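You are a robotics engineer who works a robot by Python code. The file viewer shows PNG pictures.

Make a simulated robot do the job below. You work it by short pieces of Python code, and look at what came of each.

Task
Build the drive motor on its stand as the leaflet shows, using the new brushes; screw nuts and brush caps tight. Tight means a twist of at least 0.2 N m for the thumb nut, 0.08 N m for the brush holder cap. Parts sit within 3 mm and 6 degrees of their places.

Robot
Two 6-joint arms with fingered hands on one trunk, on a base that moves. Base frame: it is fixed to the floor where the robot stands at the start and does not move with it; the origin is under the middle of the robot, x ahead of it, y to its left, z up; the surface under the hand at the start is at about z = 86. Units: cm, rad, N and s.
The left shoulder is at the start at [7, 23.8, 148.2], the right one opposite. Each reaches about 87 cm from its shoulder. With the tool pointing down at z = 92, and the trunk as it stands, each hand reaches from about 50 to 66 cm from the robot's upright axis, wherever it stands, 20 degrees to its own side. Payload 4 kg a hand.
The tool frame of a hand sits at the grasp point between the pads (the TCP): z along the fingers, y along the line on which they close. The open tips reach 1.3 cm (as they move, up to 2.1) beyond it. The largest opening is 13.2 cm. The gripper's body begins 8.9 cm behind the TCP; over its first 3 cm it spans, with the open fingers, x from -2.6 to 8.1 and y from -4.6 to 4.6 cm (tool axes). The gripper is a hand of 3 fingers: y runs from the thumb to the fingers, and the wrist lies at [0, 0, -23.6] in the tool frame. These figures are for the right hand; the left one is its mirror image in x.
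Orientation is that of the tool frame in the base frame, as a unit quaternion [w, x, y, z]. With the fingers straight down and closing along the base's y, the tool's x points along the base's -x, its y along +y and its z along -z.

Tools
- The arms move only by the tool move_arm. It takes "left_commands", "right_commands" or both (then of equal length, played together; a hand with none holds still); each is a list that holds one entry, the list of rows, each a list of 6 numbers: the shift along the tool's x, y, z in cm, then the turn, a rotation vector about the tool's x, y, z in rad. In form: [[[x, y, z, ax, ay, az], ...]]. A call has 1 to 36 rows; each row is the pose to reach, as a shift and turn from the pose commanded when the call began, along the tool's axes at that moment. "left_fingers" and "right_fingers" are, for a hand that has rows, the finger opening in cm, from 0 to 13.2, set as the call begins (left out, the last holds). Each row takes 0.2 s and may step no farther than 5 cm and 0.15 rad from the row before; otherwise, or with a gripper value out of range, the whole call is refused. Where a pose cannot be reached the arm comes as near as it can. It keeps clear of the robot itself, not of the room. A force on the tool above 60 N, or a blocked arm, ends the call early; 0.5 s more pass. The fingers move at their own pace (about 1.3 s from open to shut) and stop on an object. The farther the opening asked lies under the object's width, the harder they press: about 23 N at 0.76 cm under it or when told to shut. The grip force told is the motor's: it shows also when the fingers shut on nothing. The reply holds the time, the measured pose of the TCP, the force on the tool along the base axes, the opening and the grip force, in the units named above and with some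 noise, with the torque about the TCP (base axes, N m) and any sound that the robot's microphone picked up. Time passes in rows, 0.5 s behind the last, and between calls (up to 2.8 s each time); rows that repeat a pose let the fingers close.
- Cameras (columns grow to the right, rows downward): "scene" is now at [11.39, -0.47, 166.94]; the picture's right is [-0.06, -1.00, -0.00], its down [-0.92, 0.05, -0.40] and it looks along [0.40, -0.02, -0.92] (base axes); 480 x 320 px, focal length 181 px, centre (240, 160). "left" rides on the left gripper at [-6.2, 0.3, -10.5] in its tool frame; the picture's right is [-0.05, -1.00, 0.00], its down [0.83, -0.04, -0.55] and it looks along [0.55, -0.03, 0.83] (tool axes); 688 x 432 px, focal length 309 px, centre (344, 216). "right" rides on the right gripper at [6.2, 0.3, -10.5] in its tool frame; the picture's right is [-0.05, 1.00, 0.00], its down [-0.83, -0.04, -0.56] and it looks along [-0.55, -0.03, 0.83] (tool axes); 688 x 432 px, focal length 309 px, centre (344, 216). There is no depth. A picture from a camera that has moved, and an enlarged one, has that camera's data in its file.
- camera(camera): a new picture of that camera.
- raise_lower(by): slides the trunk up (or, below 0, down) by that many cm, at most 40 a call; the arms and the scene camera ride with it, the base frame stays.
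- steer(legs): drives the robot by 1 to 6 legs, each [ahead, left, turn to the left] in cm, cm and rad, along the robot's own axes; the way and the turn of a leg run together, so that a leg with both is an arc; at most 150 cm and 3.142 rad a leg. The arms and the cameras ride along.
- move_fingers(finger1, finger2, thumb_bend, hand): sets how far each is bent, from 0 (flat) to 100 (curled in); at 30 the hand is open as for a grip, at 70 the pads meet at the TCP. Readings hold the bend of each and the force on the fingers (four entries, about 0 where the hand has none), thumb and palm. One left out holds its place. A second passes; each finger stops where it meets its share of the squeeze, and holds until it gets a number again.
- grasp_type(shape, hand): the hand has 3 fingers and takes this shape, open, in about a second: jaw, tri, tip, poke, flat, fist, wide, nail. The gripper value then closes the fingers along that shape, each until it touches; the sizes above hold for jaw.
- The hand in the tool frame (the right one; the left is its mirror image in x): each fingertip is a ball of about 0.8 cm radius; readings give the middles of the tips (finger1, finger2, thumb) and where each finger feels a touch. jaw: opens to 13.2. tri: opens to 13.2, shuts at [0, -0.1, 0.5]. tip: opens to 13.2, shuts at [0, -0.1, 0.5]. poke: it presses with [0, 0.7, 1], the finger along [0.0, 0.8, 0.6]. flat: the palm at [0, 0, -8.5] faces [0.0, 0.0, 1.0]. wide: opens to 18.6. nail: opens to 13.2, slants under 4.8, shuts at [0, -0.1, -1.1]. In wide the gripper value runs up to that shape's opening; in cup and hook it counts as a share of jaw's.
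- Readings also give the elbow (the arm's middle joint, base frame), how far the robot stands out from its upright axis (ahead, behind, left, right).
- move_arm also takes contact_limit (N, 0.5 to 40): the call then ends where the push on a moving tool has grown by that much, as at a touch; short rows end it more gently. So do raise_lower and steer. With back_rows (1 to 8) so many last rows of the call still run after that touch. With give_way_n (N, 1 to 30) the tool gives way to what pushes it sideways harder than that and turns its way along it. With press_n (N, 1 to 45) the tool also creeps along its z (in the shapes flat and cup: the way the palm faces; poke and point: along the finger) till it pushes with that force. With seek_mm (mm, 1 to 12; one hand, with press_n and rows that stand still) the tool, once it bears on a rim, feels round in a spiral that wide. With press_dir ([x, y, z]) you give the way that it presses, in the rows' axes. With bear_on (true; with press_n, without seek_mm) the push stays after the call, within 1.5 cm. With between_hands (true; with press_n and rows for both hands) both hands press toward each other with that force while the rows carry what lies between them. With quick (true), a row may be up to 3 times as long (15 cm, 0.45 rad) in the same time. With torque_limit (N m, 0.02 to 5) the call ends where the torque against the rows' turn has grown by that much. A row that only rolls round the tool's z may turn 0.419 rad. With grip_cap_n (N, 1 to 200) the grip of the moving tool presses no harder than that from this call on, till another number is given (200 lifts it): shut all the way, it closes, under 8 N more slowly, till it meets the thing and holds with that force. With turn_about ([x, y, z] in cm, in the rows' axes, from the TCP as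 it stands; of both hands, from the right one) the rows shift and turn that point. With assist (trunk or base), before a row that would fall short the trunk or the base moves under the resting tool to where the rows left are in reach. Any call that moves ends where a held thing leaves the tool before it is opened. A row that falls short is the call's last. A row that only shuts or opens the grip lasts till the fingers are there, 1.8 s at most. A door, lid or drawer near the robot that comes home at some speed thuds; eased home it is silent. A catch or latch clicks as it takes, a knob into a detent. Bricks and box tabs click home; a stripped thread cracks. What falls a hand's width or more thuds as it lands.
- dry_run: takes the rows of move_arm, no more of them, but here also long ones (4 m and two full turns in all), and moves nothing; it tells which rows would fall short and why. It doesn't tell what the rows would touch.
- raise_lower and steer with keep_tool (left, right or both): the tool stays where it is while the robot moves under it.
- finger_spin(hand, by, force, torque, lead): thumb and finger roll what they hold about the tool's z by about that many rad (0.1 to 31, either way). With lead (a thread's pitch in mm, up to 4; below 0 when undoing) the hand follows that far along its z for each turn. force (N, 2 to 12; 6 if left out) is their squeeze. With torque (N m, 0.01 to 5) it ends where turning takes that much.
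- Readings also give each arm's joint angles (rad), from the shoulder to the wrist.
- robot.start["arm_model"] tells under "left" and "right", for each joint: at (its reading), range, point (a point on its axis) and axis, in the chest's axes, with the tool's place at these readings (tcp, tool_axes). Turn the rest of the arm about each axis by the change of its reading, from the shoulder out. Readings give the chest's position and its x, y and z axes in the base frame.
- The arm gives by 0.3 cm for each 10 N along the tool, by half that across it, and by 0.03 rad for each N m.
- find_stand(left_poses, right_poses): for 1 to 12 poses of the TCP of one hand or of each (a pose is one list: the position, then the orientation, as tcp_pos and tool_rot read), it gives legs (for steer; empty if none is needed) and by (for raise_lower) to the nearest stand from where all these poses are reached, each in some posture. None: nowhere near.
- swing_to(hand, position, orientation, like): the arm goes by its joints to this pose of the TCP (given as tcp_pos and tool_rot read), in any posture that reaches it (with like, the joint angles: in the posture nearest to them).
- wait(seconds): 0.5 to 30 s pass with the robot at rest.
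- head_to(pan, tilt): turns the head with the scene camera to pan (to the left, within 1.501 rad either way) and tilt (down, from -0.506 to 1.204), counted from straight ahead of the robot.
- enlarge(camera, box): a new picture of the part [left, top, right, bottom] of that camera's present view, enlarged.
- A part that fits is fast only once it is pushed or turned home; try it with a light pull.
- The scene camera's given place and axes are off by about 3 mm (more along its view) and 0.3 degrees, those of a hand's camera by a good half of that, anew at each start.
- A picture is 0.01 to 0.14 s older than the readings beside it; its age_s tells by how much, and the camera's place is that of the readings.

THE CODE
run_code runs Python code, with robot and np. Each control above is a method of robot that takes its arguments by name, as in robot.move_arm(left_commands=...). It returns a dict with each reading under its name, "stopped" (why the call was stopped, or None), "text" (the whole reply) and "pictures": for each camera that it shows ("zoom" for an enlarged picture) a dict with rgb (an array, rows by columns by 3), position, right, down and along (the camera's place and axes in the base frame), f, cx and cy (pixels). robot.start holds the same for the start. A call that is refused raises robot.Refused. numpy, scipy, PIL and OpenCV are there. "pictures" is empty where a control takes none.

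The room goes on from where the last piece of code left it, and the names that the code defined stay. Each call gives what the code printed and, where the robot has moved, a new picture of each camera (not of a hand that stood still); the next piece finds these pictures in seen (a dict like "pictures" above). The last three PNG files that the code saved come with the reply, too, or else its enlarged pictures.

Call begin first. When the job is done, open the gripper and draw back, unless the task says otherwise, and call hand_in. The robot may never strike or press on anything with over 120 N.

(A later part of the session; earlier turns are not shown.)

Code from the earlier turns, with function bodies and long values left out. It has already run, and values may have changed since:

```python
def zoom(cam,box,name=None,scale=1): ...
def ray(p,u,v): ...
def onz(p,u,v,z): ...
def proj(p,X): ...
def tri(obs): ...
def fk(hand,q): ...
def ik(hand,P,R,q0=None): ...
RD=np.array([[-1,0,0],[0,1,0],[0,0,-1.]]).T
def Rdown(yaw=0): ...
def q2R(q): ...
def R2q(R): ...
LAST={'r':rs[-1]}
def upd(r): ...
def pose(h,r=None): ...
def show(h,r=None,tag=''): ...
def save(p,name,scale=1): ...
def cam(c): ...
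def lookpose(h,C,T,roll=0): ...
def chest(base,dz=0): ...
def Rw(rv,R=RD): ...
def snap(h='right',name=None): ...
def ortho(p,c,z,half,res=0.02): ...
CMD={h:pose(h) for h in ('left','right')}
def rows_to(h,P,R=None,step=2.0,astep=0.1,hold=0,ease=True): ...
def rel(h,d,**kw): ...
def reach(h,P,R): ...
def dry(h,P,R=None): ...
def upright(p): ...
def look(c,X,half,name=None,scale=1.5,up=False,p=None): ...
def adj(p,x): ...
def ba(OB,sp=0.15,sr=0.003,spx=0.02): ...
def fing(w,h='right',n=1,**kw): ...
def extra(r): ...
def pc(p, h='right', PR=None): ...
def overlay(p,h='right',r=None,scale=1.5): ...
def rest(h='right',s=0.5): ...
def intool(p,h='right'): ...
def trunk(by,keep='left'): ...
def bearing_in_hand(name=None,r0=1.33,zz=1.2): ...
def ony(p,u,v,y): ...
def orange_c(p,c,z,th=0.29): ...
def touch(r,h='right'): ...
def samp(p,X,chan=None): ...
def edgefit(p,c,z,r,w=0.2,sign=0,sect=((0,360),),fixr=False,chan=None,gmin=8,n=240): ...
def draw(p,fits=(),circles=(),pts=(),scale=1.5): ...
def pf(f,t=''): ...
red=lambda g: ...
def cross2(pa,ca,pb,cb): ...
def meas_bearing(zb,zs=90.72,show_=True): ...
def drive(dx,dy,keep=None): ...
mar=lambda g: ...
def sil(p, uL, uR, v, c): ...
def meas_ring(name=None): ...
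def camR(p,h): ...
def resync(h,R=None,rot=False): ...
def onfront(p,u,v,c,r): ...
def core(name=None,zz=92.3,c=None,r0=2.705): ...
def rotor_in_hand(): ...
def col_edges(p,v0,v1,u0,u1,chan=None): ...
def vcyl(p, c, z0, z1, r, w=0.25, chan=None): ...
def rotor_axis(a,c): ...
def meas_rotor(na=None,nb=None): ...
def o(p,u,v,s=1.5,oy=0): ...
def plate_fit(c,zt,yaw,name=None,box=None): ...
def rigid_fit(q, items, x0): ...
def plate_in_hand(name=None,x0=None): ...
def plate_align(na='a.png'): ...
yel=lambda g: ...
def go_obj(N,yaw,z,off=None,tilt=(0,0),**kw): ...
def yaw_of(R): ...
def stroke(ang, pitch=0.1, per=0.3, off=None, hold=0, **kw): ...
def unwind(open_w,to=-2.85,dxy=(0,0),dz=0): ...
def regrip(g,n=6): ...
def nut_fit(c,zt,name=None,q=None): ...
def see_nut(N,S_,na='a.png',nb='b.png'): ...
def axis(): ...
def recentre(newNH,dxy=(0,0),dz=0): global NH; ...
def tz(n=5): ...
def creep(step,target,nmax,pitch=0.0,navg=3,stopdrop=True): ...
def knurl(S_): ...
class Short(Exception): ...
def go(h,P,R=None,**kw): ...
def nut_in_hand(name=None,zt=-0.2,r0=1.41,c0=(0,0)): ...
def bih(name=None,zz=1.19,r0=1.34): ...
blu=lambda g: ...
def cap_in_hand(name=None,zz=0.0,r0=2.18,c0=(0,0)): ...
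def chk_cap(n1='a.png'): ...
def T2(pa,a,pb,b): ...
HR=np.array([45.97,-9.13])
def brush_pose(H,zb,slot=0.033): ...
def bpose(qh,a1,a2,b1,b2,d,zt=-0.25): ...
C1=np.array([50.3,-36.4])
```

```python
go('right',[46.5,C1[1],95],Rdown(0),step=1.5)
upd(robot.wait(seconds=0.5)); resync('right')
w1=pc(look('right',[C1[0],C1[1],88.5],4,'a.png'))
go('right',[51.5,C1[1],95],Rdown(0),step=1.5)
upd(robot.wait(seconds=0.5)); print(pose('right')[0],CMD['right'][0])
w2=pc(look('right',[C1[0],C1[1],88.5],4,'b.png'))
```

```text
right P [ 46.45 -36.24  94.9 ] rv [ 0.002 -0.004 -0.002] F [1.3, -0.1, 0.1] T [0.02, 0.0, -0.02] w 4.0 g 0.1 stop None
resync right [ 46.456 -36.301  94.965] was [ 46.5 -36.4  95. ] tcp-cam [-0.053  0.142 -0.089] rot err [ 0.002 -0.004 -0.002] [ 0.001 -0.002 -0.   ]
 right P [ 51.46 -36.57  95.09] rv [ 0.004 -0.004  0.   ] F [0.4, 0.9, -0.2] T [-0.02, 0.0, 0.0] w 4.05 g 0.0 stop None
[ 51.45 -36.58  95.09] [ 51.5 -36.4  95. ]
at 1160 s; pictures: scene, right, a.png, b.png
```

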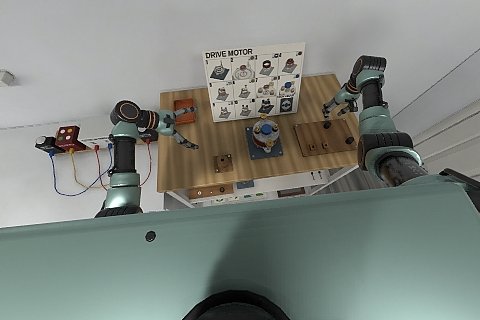

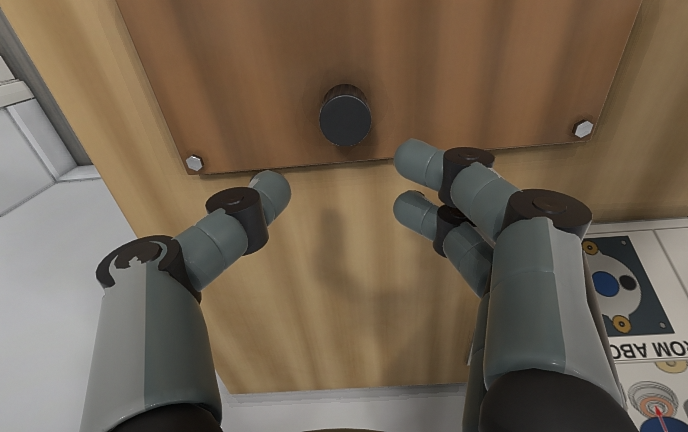

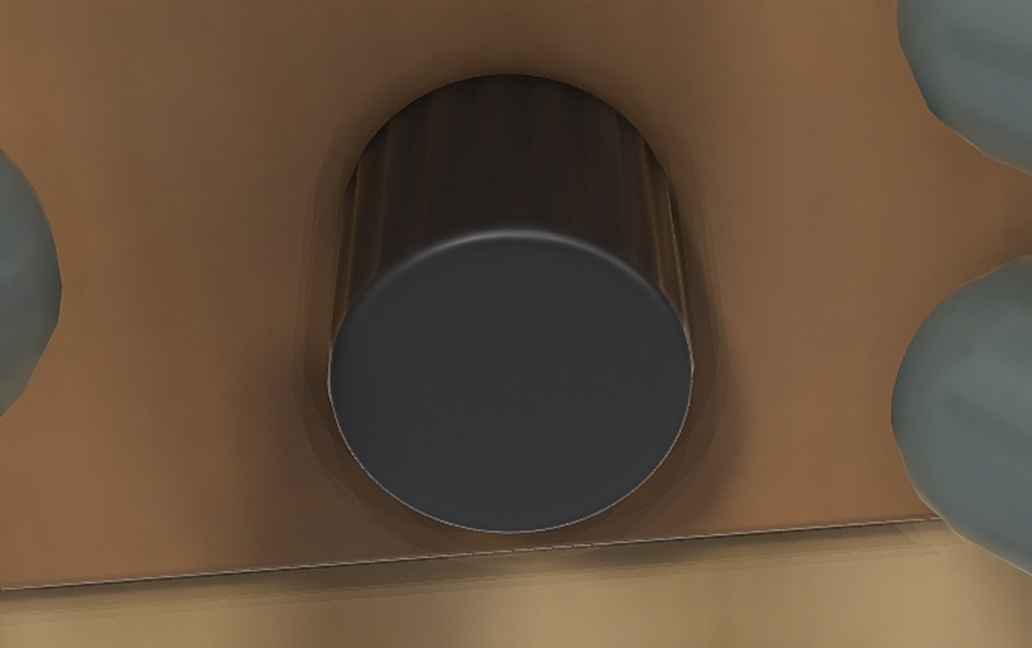

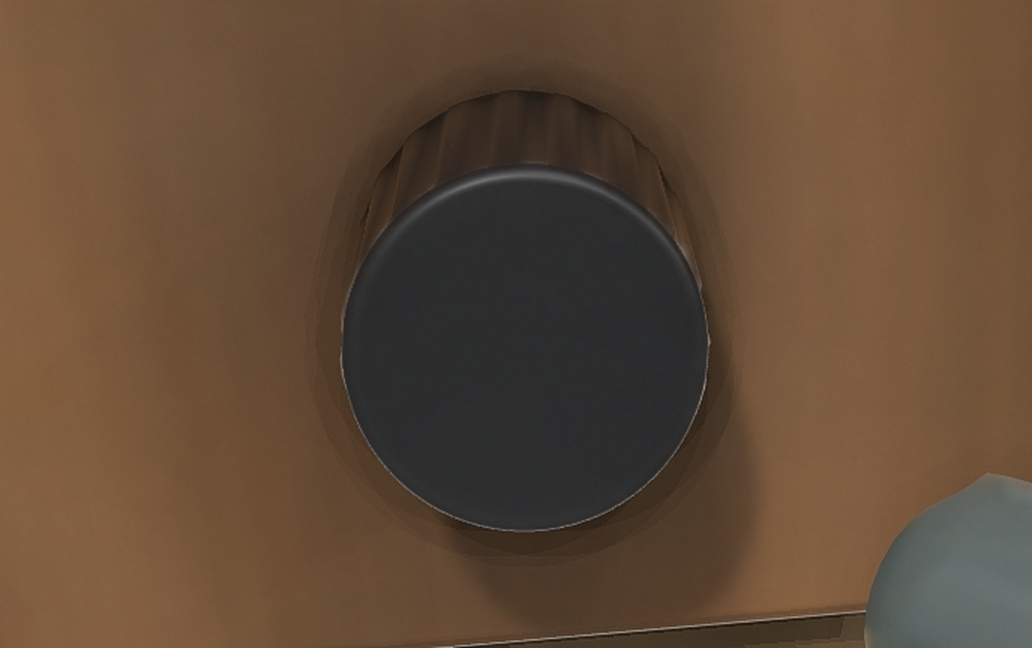

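```python
wood=lambda g:(g[...,0]-g[...,2])
for zz in (89.4,89.6,89.8,90.0):
    a=edgefit(w1,onz(w1,511/1.5,382/1.5,zz),zz,1.3,0.2,1,chan=wood,sect=((-90,90),)); b=edgefit(w2,onz(w2,525/1.5,348/1.5,zz),zz,1.3,0.2,1,chan=wood,sect=((-90,90),))
    pf(a,'w1');pf(b,'w2')
print('bottom near',onz(w1,507/1.5,73/1.5,87.05),onz(w2,520/1.5,91/1.5,87.05))
```

```text
w1 (array([ 50.305, -36.384]), np.float64(1.368), 89.4, 120, 120, 0.002)
w2 (array([ 50.143, -36.29 ]), np.float64(1.37), 89.4, 120, 120, 0.002)
w1 (array([ 50.181, -36.38 ]), np.float64(1.351), 89.6, 120, 120, 0.002)
w2 (array([ 50.083, -36.288]), np.float64(1.353), 89.6, 120, 120, 0.002)
w1 (array([ 50.056, -36.375]), np.float64(1.334), 89.8, 120, 120, 0.003)
w2 (array([ 50.022, -36.286]), np.float64(1.337), 89.8, 120, 120, 0.002)
w1 (array([ 49.931, -36.37 ]), np.float64(1.318), 90.0, 120, 120, 0.002)
w2 (array([ 49.961, -36.283]), np.float64(1.32), 90.0, 120, 120, 0.002)
bottom near [ 48.825 -36.327  87.05 ] [ 48.726 -36.251  87.05 ]
at 1160 s; pictures: none, as the robot has not moved
```

```python
C1=np.array([50.03,-36.3])
def bcap(name=None,zz=0.3,r0=1.335,c0=(0,0),chan=wood,sign=1,sect=((-75,75),)):
    z=zoom('right',[284,135,404,245]); q=intool(z)
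    f=edgefit(q,c0,zz,r0,0.25,sign,chan=chan,sect=sect)
    o_=q['position']; X=o_+(np.r_[f['c'],zz]-o_)*r0/f['r']
    print('cap',X,'raw',f['c'],round(f['r'],3),f['n'],f['N'])
    if name: save(draw(q,[f]),name)
    return X,f,q
go('right',[C1[0],C1[1]-0.1,92],step=1.0)
go('right',[C1[0],C1[1]-0.1,89.55],step=0.4,contact_limit=3)
upd(robot.wait(seconds=0.5)); print(pose('right')[0])
X,f,q=bcap('a.png',sect=((-90,90),))
```

```text
right P [ 50.   -36.56  92.03] rv [ 0.002 -0.004 -0.002] F [1.3, -0.4, 0.5] T [-0.01, 0.01, 0.02] w 4.05 g 0.0 stop None
 right P [ 50.1  -36.56  89.48] rv [ 0.002 -0.004 -0.002] F [0.3, -0.3, 1.0] T [-0.04, 0.02, -0.04] w 4.05 g 0.0 stop None
[ 50.12 -36.55  89.49]
cap [0.002 0.124 0.219] raw [-0.046  0.125] 1.325 120 120
at 1164 s; pictures: scene, right, a.png
```

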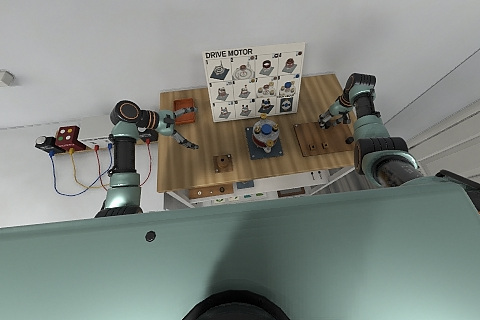

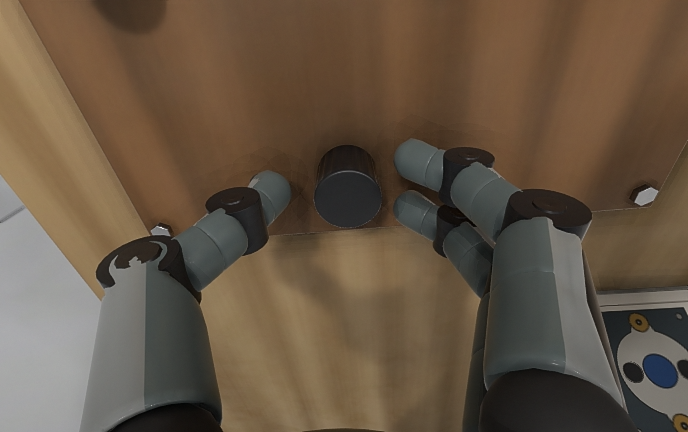

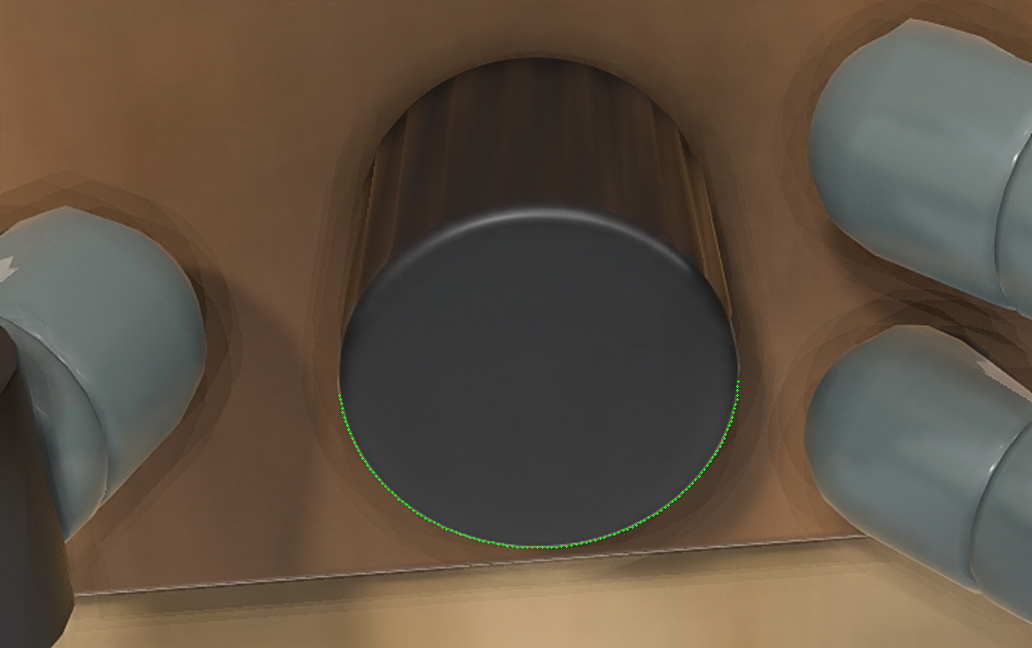

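```python
fing(2.8,n=3,grip_cap_n=9)
r=fing(0,n=8,grip_cap_n=9); print(touch(r))
X,f,q=bcap(sect=((-40,40),))
rel('right',[0,0,2],step=0.4)
upd(robot.wait(seconds=0.5)); print(LAST['r']['right_finger forces'])
z=zoom('right',[284,135,404,245],'a.png',1.5); qh=intool(z)
go('right',[47,-30,97],Rdown(0),step=1.0)
trunk(6,'left')
print(dry('right',[HR[0],HR[1],102.8],Rdown(0)))
go('right',[HR[0],HR[1]-0.12,102.8],Rdown(0),step=1.5)
upd(robot.wait(seconds=0.5)); resync('right')
s1=look('left',[46,-9.13,100],5,'b.png',up=True)
z=zoom('right',[284,110,404,245],'c.png',1.5); qh=intool(z)
```

```text
w 2.8 -> 2.7 g 0.1 tips [[1.21, 2.19, 0.5], [-1.21, 2.24, 0.55], [-0.05, -2.31, 0.34]] ff [0.0, 0.0, 0.0, 0.0, 0.1, 0.0] F [-0.12, 0.0, 0.03] None []
  w 0 -> 1.9 g 8.5 tips [[1.17, 1.59, 0.44], [-1.17, 1.81, 0.5], [0.01, -1.83, 0.41]] ff [2.9, 5.0, 0.1, 0.0, 7.7, 0.0] F [0.07, 0.01, 0.12] None []
[[0.67, 1.2, 0.48], [-0.87, 1.28, 0.53], [0.03, -1.09, 0.37]]
cap [-0.061  0.091  0.46 ] raw [0.036 0.087] 1.356 54 54
 right P [ 50.07 -36.44  91.5 ] rv [ 0.002 -0.004 -0.002] F [-0.1, -0.2, -0.2] T [-0.02, -0.03, 0.0] w 1.9 g 9.5 stop None
[2.8, 5.2, 0.0, 0.0, 7.7, 0.1]
 right P [ 47.01 -30.05  96.99] rv [ 0.002 -0.004 -0.002] F [0.6, 0.3, -0.1] T [-0.03, 0.01, 0.0] w 1.9 g 9.3 stop None
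trunk [-92.0, 2.0] [-5.2, 11.08, 147.19] []
   left exp [ 47.003  23.726 100.025] read [46.97 23.81 99.9 ]
   right exp [ 47. -30. 103.] read [ 46.94 -30.12 103.04]
True
 right P [ 46.05  -9.42 102.92] rv [ 0.002 -0.004 -0.002] F [0.4, -0.7, 0.0] T [0.0, 0.02, 0.02] w 1.88 g 9.1 stop None
resync right [ 46.052  -9.424 103.047] was [ 45.97  -9.25 102.8 ] tcp-cam [ 0.157  0.168 -0.053] rot err [ 0.002 -0.004 -0.002] [ 0.003 -0.    -0.002]
at 1181 s; pictures: scene, right, a.png, b.png, c.png
```

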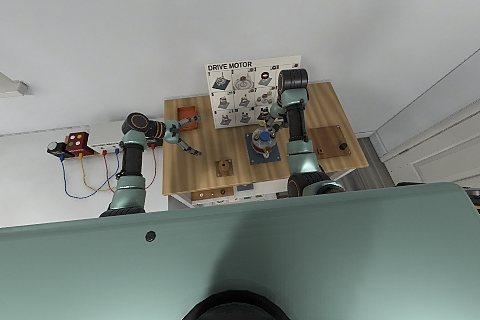

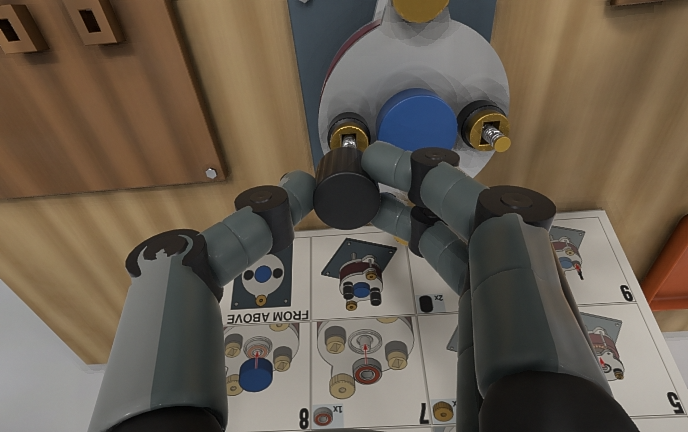

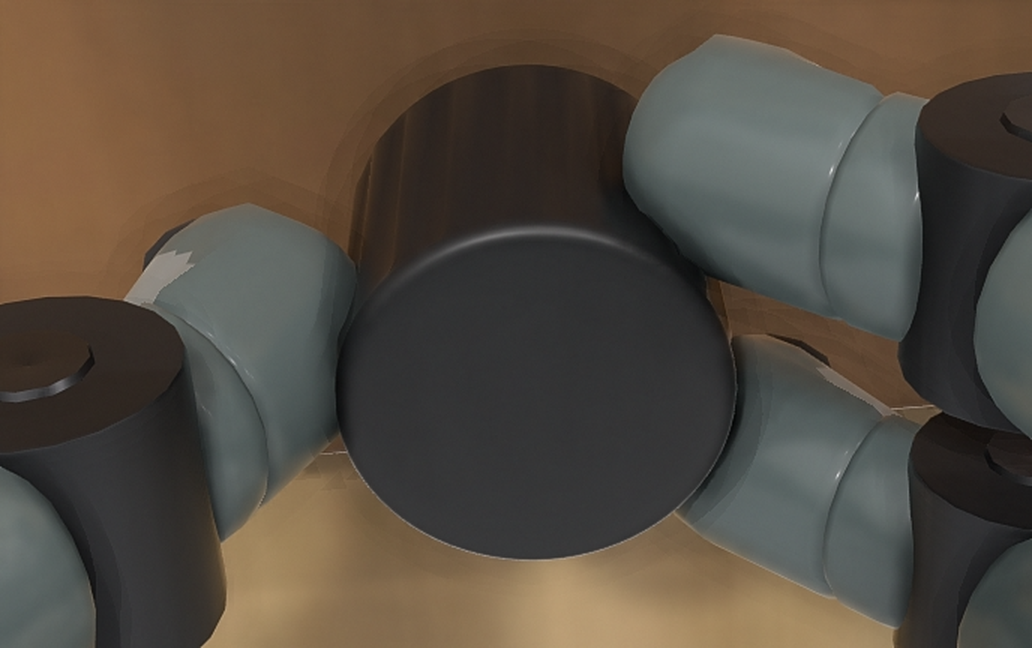

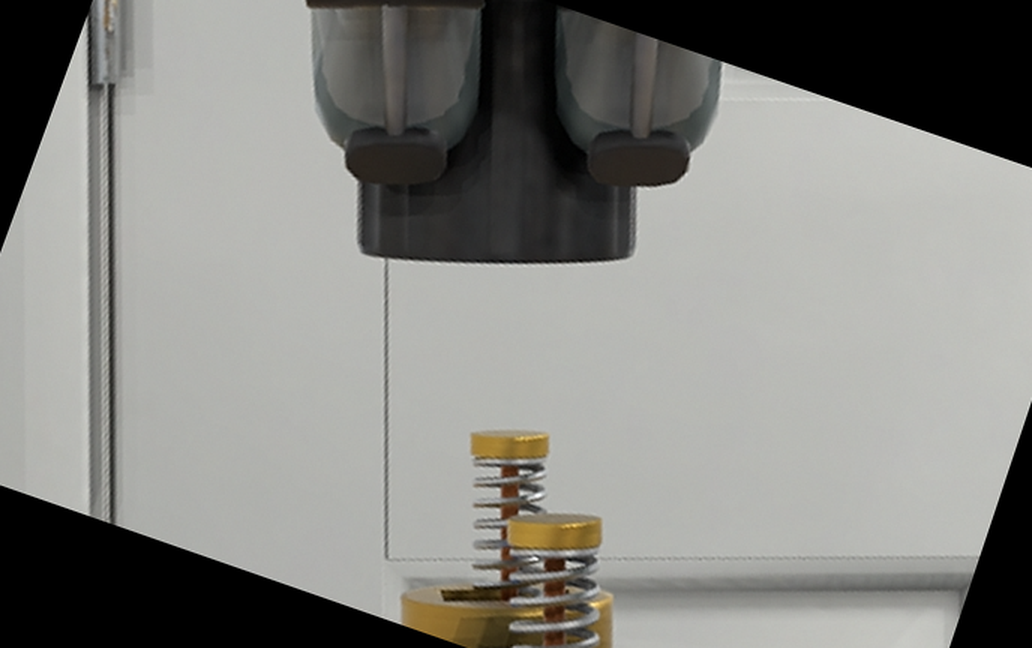

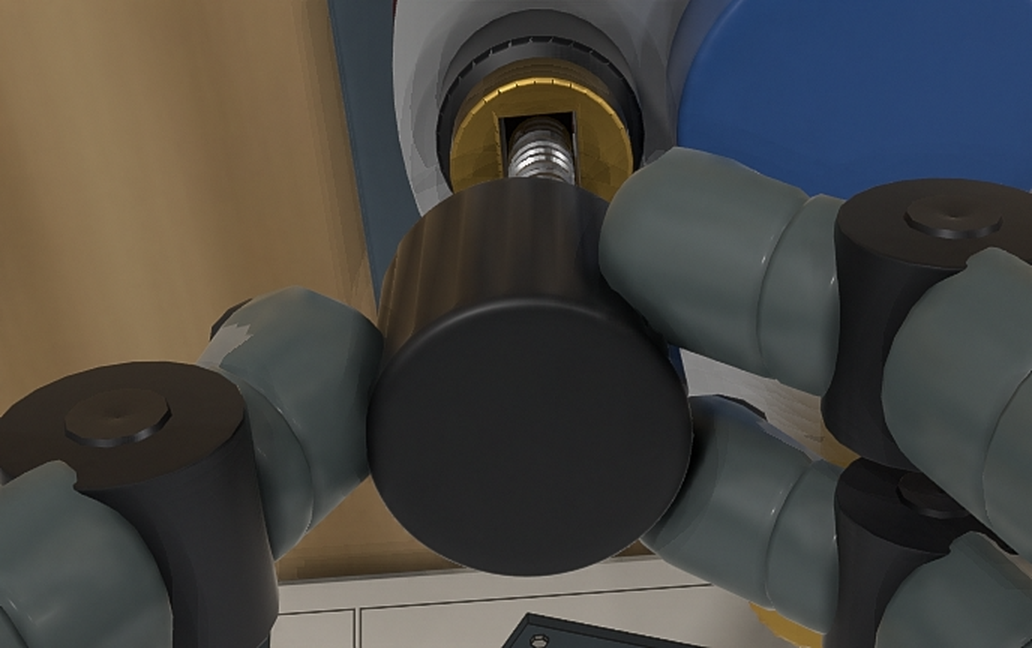

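```python
def capfit(qh,zt=0.32,r0=1.345,name=None):
    ft=edgefit(qh,[0.04,0.09],zt,r0,0.2,1,sect=((-50,40),(-85,-60)),gmin=6)
    fb=edgefit(qh,[0.0,0.08],zt-2.8,1.3,0.2,1,sect=((165,225),),fixr=True,gmin=6)
    pf(ft,'top'); pf(fb,'bot')
    if name: save(draw(qh,[ft,fb]),name)
    return ft,fb
ft,fb=capfit(qh,name='a.png')
q=pc(z); fr=edgefit(q,HR,97.2,1.065,0.3,-1,chan=yel,sect=((85,140),(220,280)),fixr=True); pf(fr,'holder R')
NH=np.array([0.03,0.08,0])
print('axis',axis())
r=stroke(-1.2,pitch=0,per=0.2)
upd(robot.wait(seconds=0.5))
s1=look('left',[46,-9.13,100],5,'b.png',up=True)
```

```text
top (array([0.054, 0.065]), np.float64(1.316), 0.32, 74, 75, 0.005)
bot (array([-0.014,  0.219]), 1.3, -2.48, 16, 25, 0.015)
holder R (array([46.047, -9.151]), 1.065, 97.2, 70, 76, 0.013)
axis [ 46.082  -9.344 103.047]
 right P [ 46.12  -9.36 102.83] rv [0.004 0.    1.204] F [-0.8, 0.7, 0.4] T [0.03, 0.02, 0.0] w 1.88 g 9.4 stop None
    turned -1.2 q7 -2.775 []
at 1184 s; pictures: scene, right, a.png, b.png
```

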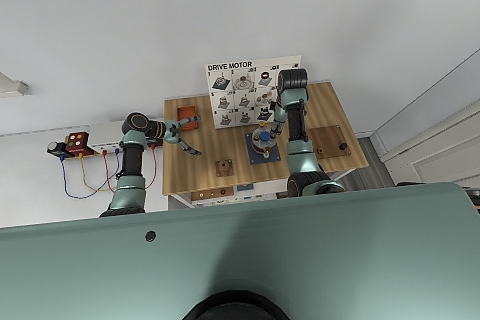

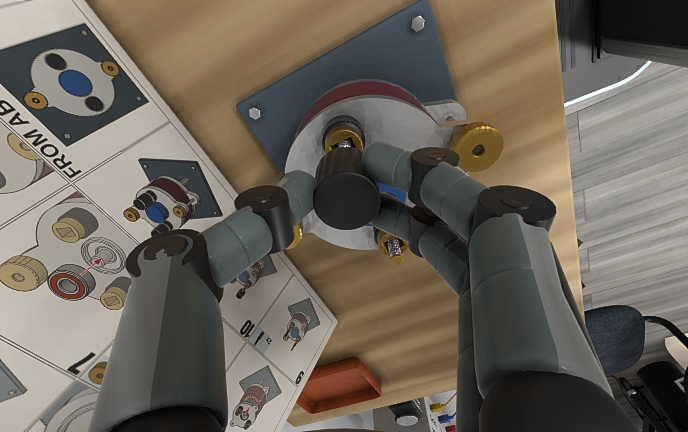

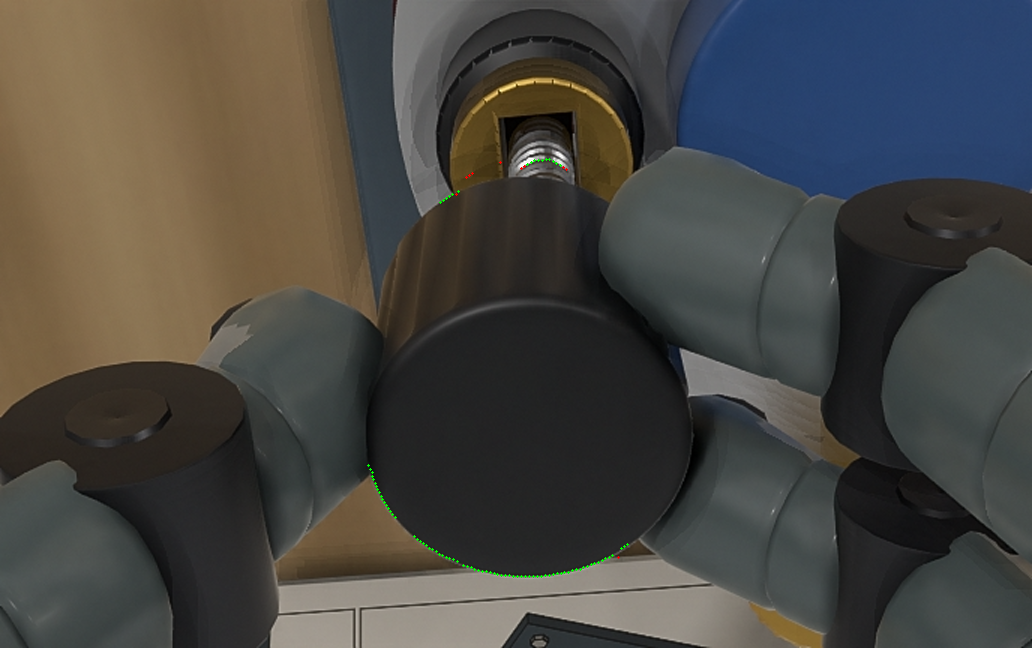

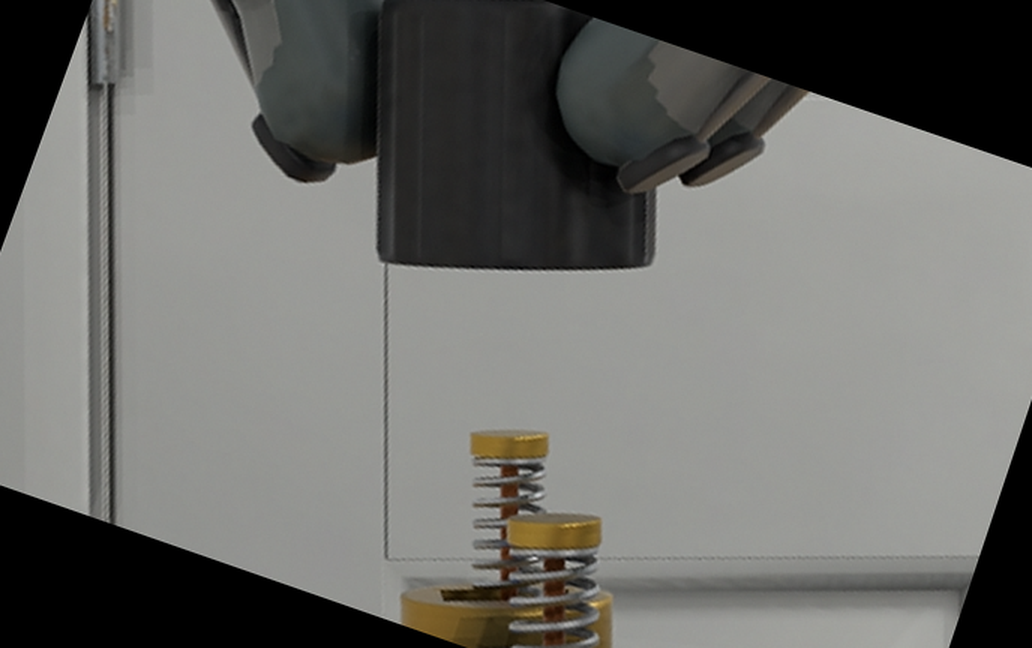

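```python
def hfit(H,name=None,sect=((100,150),(205,260))):
    z=zoom('right',[294,105,394,200]); q=intool(z)
    B=CMD['right'][1]@RD.T; h=B.T@(np.r_[H[:2],97.2]-CMD['right'][0])
    f=edgefit(q,h[:2],h[2],1.065,0.3,-1,chan=yel,sect=sect,fixr=True); pf(f,'holder in hand')
    if name: save(draw(q,[f]),name)
    return f
f=hfit(HR,'a.png',sect=((85,135),(225,275)))
B=CMD['right'][1]@RD.T
d=B@np.r_[f['c']-NH[:2],0]; print('needed',d)
```

```text
holder in hand (array([ 0.182, -0.045]), 1.065, np.float64(-5.846651233370338), 65, 68, 0.01)
needed [0.171 0.096 0.   ]
at 1184 s; pictures: a.png
```

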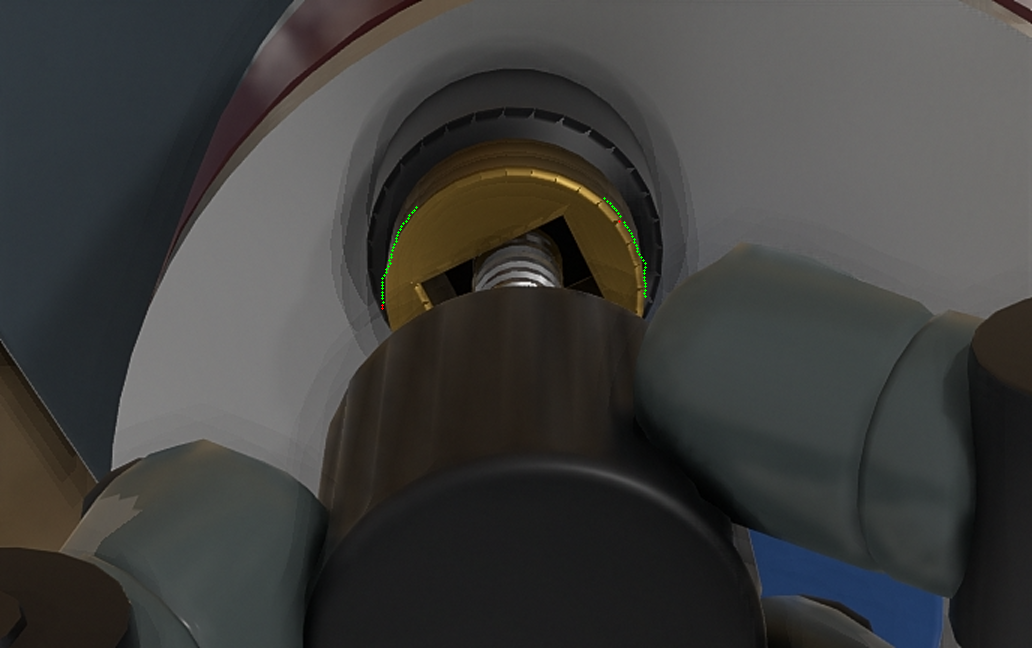

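```python
z=zoom('right',[294,105,394,200]); q=intool(z)
print('holder near',onz(q,520/1.5,169/1.5,97.13-CMD['right'][0][2]),'cap bottom near',onz(q,530/1.5,287/1.5,-2.5))
rel('right',[0.08,0.17,-1.2],step=0.4,contact_limit=2)
rel('right',[0,0,-1.65],step=0.2,contact_limit=1.5)
upd(robot.wait(seconds=0.5)); print(LAST['r']['right_mean force'],CMD['right'][0])
s1=look('left',[46,-9.13,98],3.5,'b.png',up=True)
z=zoom('right',[294,105,394,200],'a.png',1.5); q=intool(z)
```

```text
holder near [-0.82   0.047 -5.917] cap bottom near [-1.155  0.125 -2.5  ]
 right P [ 46.11  -9.06 101.62] rv [ 0.002 -0.002  1.197] F [1.0, 0.0, -0.2] T [0.02, 0.0, -0.03] w 1.88 g 9.2 stop None
 right P [46.15 -9.19 99.87] rv [ 0.002 -0.002  1.197] F [0.3, 0.0, 0.4] T [0.02, 0.03, 0.02] w 1.84 g 8.7 stop None
[0.51, -0.14, 0.11] [ 46.225  -9.231 100.197]
at 1188 s; pictures: scene, right, b.png, a.png
```

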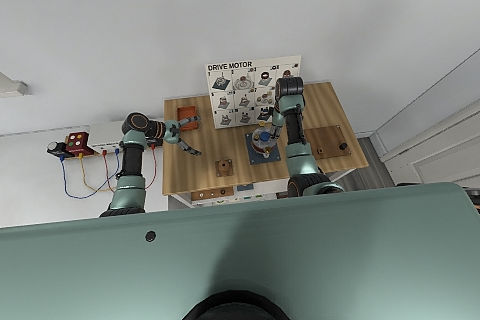

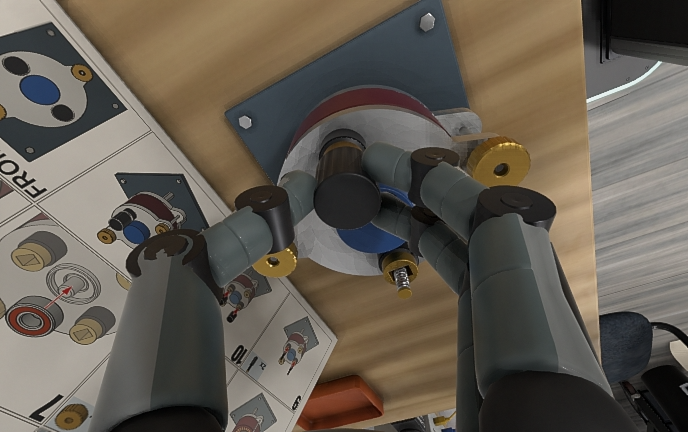

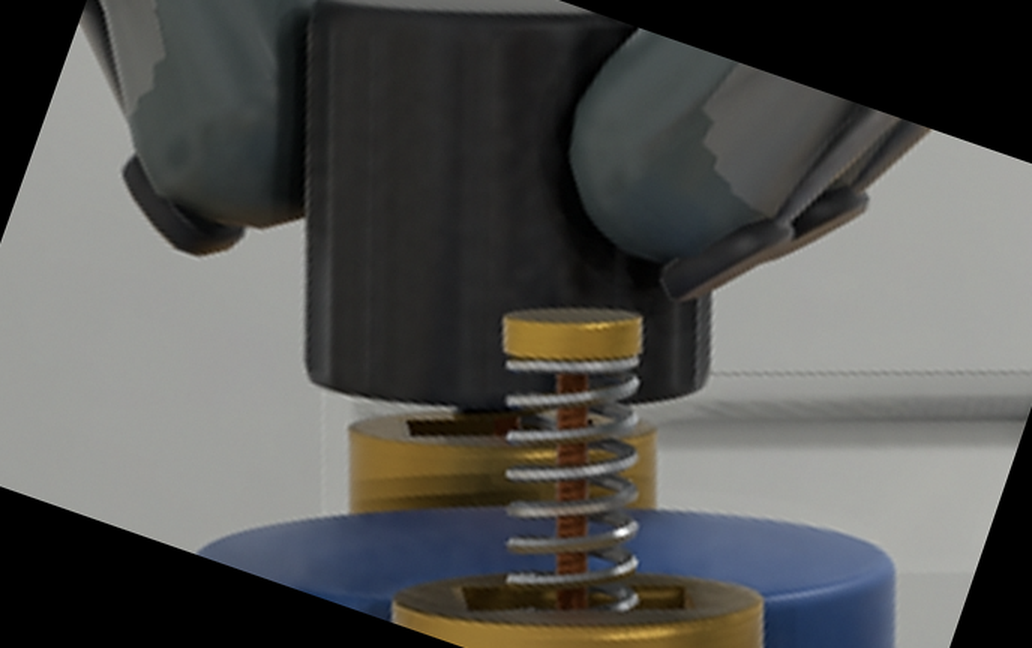

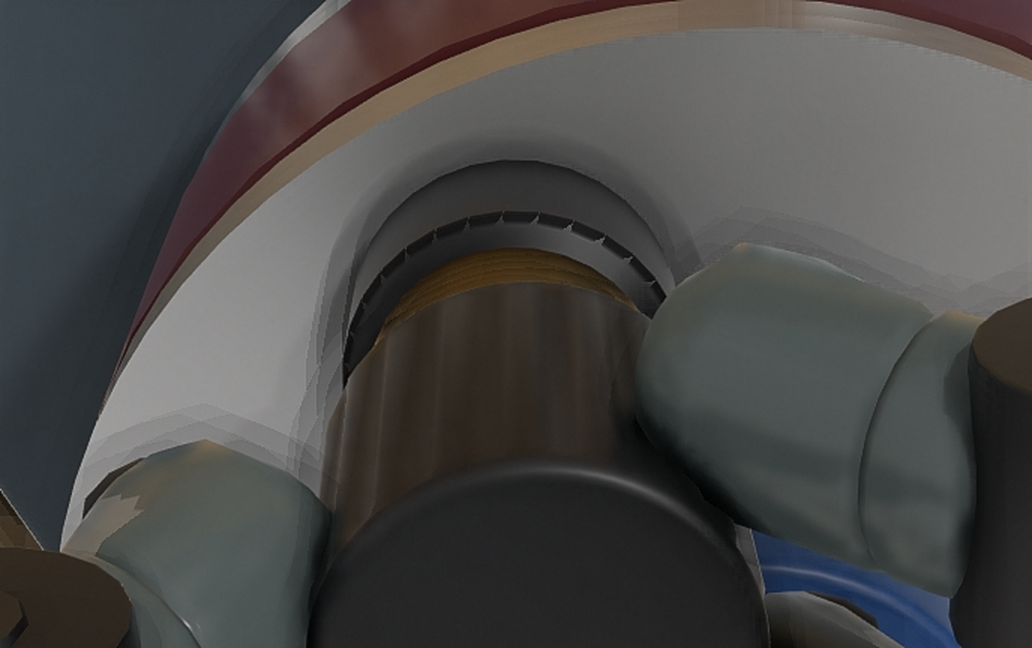

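```python
for zb in (-2.3,-2.45):
    c_=onz(q,525/1.5,281/1.5,zb); b_=onz(q,515/1.5,248/1.5,zb-0.33-0.75-0.05); k_=onz(q,512/1.5,160/1.5,zb-0.33-1.97-0.05)
    print(zb,'cap centre',c_[0]+1.33,'brass',b_[0]+1.055,'base',k_[0]+1.25)
resync('right')
```

```text
-2.3 cap centre 0.05587940882840581 brass -0.027506225465697254 base -0.05579027812253656
-2.45 cap centre 0.11352417123796421 brass 0.027562710569698945 base -0.007280085400607206
resync right [46.206 -9.165 99.944] was [ 46.225  -9.231 100.197] tcp-cam [-0.052 -0.03  -0.107] rot err [ 0.003 -0.001 -0.003] [ 0.003 -0.    -0.004]
at 1189 s; pictures: scene
```

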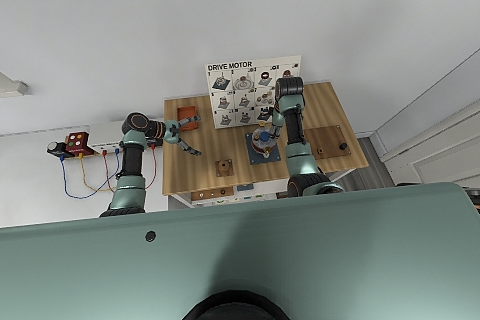

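```python
rel('right',[0.015,-0.05,0],step=0.1,quiet=True)
for i in range(5):
    r=rel('right',[0,0,-0.15],step=0.075,contact_limit=2.0)
    upd(robot.wait(seconds=0.5)); print('  ',LAST['r']['right_mean force'],CMD['right'][0],extra(r))
    if r['stopped'] or LAST['r']['right_mean force'][2]>2: break
s1=look('left',[46,-9.13,98],3.5,'b.png',up=True)
z=zoom('right',[294,105,394,200],'a.png',1.5); q=intool(z)
```

```text
right P [46.04 -9.06 99.69] rv [ 0.002 -0.002  1.197] F [0.5, 0.0, 0.0] T [0.02, -0.01, -0.01] w 1.84 g 9.0 stop None
   [0.07, -0.39, -0.11] [46.221 -9.215 99.794] []
 right P [46.14 -9.25 99.69] rv [ 0.002 -0.002  1.197] F [0.0, 0.3, -0.6] T [0.0, -0.04, 0.02] w 1.84 g 8.6 stop None
   [-0.16, 0.03, 0.04] [46.221 -9.215 99.644] []
 right P [46.19 -9.21 99.6 ] rv [ 0.002 -0.002  1.197] F [0.2, 0.1, 0.2] T [0.03, 0.02, 0.02] w 1.84 g 9.2 stop None
   [0.43, -0.28, -0.02] [46.221 -9.215 99.494] []
 right P [46.14 -9.15 99.56] rv [ 0.002 -0.002  1.197] F [0.2, -0.8, 2.0] T [-0.02, -0.02, 0.0] w 1.93 g 9.1 stop stopped in row 4 (right hand): the force on the tool changed by as much as was asked; the commanded pose now lies on the row's line, as far along as the tool got
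   [0.14, -0.18, 1.74] [46.221 -9.215 99.56 ] ["stopped in row 4 (right hand): the force on the tool changed by as much as was asked; the commanded pose now lies on the row's line, as far along as the tool got"]
at 1196 s; pictures: scene, right, b.png, a.png
```

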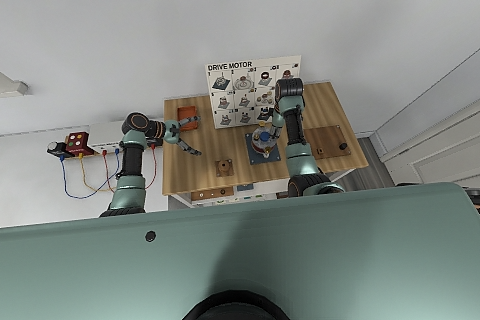

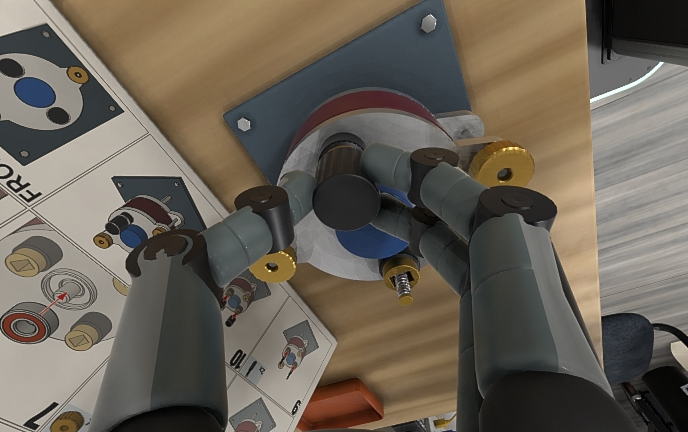

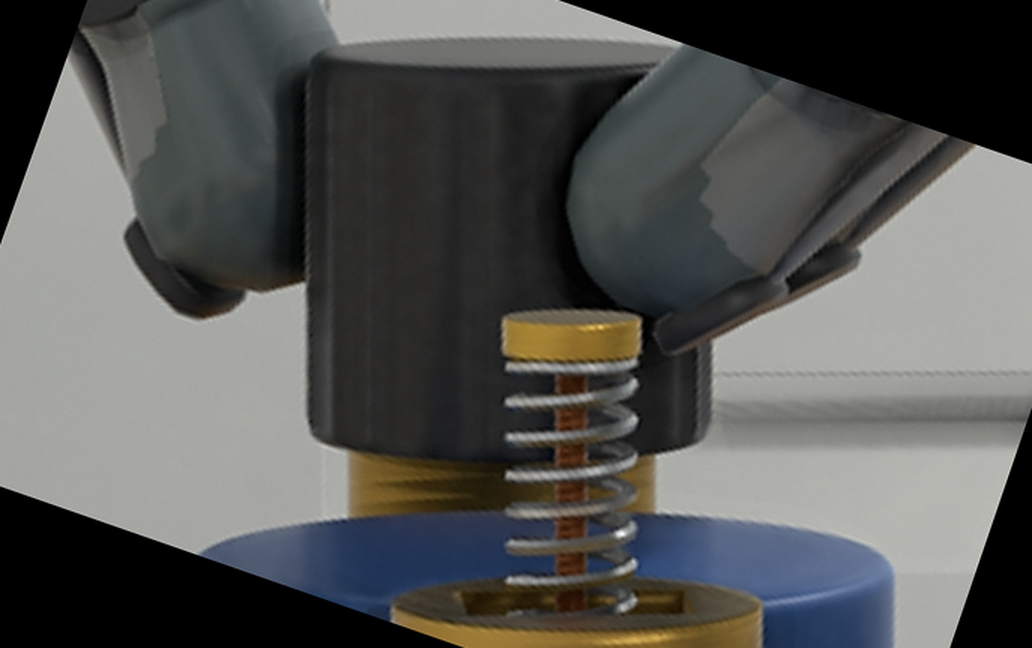

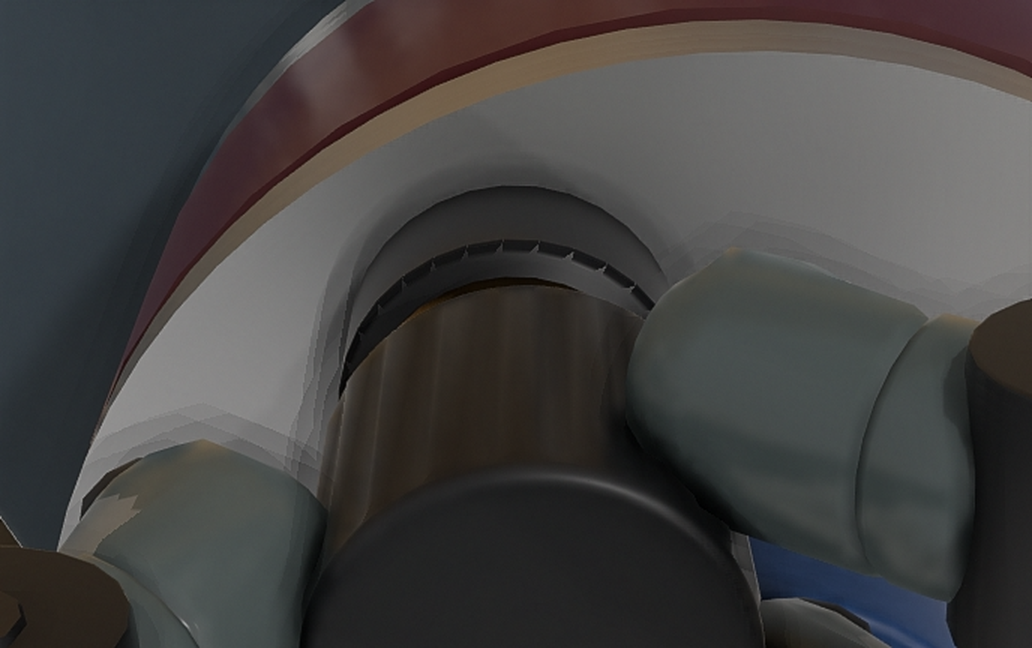

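```python
def side(H,name,zc=98,half=3.5): return look('left',[H[0],H[1],zc],half,name,up=True)
rel('right',[0.03,0,0],step=0.1,quiet=True)
r=stroke(1.5,pitch=0,per=0.12,press_n=3,torque_limit=0.1)
print(r['right_finger forces'],r['right_wrist_torque'])
s1=side(HR,'a.png')
r=stroke(1.5,pitch=0,per=0.12,press_n=3,torque_limit=0.1)
print(r['right_finger forces'],r['right_wrist_torque'])
s1=side(HR,'b.png')
```

```text
right P [46.05 -9.18 99.26] rv [ 0.004  0.    -0.303] F [-3.0, -0.5, 3.6] T [-0.02, 0.02, 0.03] w 1.84 g 9.0 stop None
    turned 1.5 q7 -1.264 []
[4.3, 4.8, 0.1, 0.0, 9.2, 0.0] [-0.02, 0.02, 0.03]
 right P [46.   -8.87 99.33] rv [ 0.002 -0.005 -1.803] F [-0.1, 2.4, 1.7] T [0.02, 0.0, 0.02] w 1.84 g 9.1 stop None
    turned 1.5 q7 0.237 []
[4.9, 5.2, 0.0, 0.1, 9.0, 0.0] [0.02, 0.0, 0.02]
at 1203 s; pictures: scene, right, a.png, b.png
```

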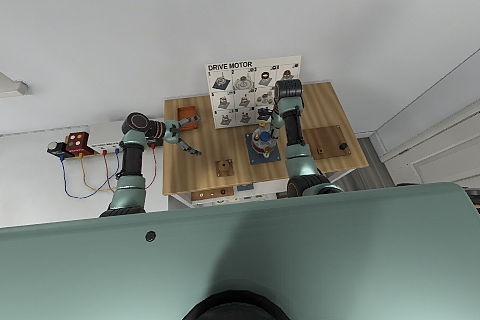

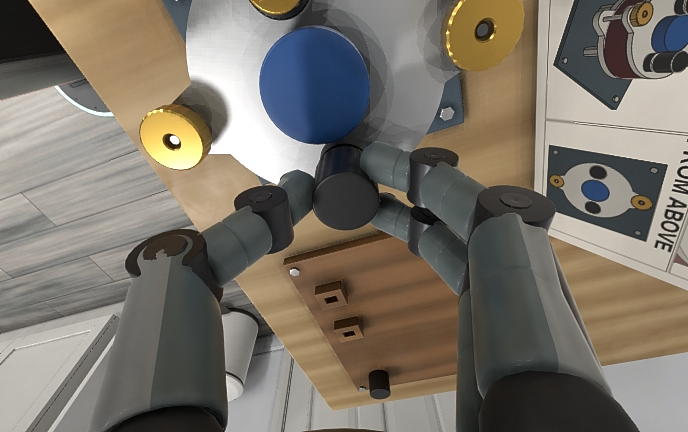

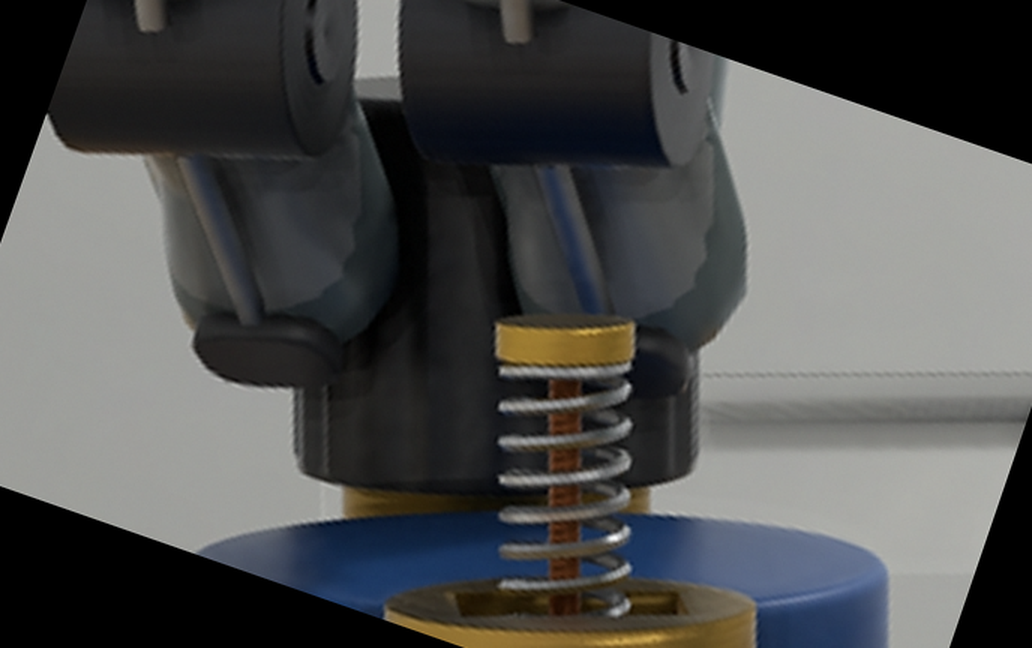

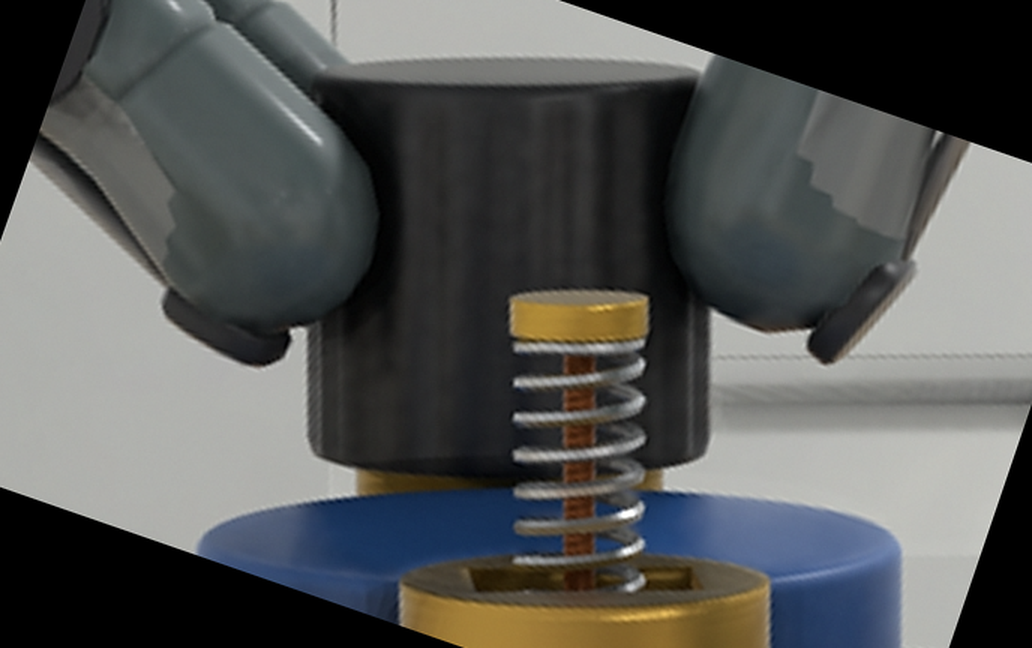

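```python
SB={}
def side(H,name,zc=98,half=3.5):
    key=(round(H[1]),zc,half)
    if key not in SB:
        p=cam('left'); X=np.array([H[0],H[1],zc]); u,v=proj(p,X); dd=(X-p['position'])@p['along']; w=p['f']*half/dd; hh=w*432/688
        SB[key]=[round(u-w),round(v-hh),round(u+w),round(v+hh)]
    z=upright(zoom('left',SB[key]))
    if name: save(z,name,1.5)
    return z
s0=side(HR,'c.png')
r=stroke(1.3,pitch=0,per=0.1,press_n=2.5,torque_limit=0.1)
print(r['right_finger forces'],r['right_wrist_torque'])
s1=side(HR,'a.png')
if not r['stopped']:
    r=stroke(1.3,pitch=0,per=0.1,press_n=2.5,torque_limit=0.1)
    print(r['right_finger forces'],r['right_wrist_torque'])
tz(3)
s1=side(HR,'b.png')
```

```text
right P [46.3  -8.92 99.24] rv [ 0.006 -0.003 -3.104] F [2.8, 1.3, 1.8] T [0.02, 0.02, 0.0] w 1.84 g 8.8 stop None
    turned 1.3 q7 1.539 []
[5.1, 4.9, 0.0, 0.0, 8.9, 0.1] [0.02, 0.02, 0.0]
 right P [46.36 -9.34 99.21] rv [-0.002 -0.005  1.879] F [2.1, -0.6, 2.9] T [0.0, 0.0, 0.05] w 1.92 g 8.8 stop None
    turned 1.3 q7 2.838 []
[4.4, 4.8, 0.1, 0.0, 9.6, 0.1] [0.0, 0.0, 0.05]
    Tz [0.04, 0.0, 0.01] 0.017 g 9.0 F [2.68, -0.43, 2.13] []
at 1210 s; pictures: scene, right, c.png, a.png, b.png
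```

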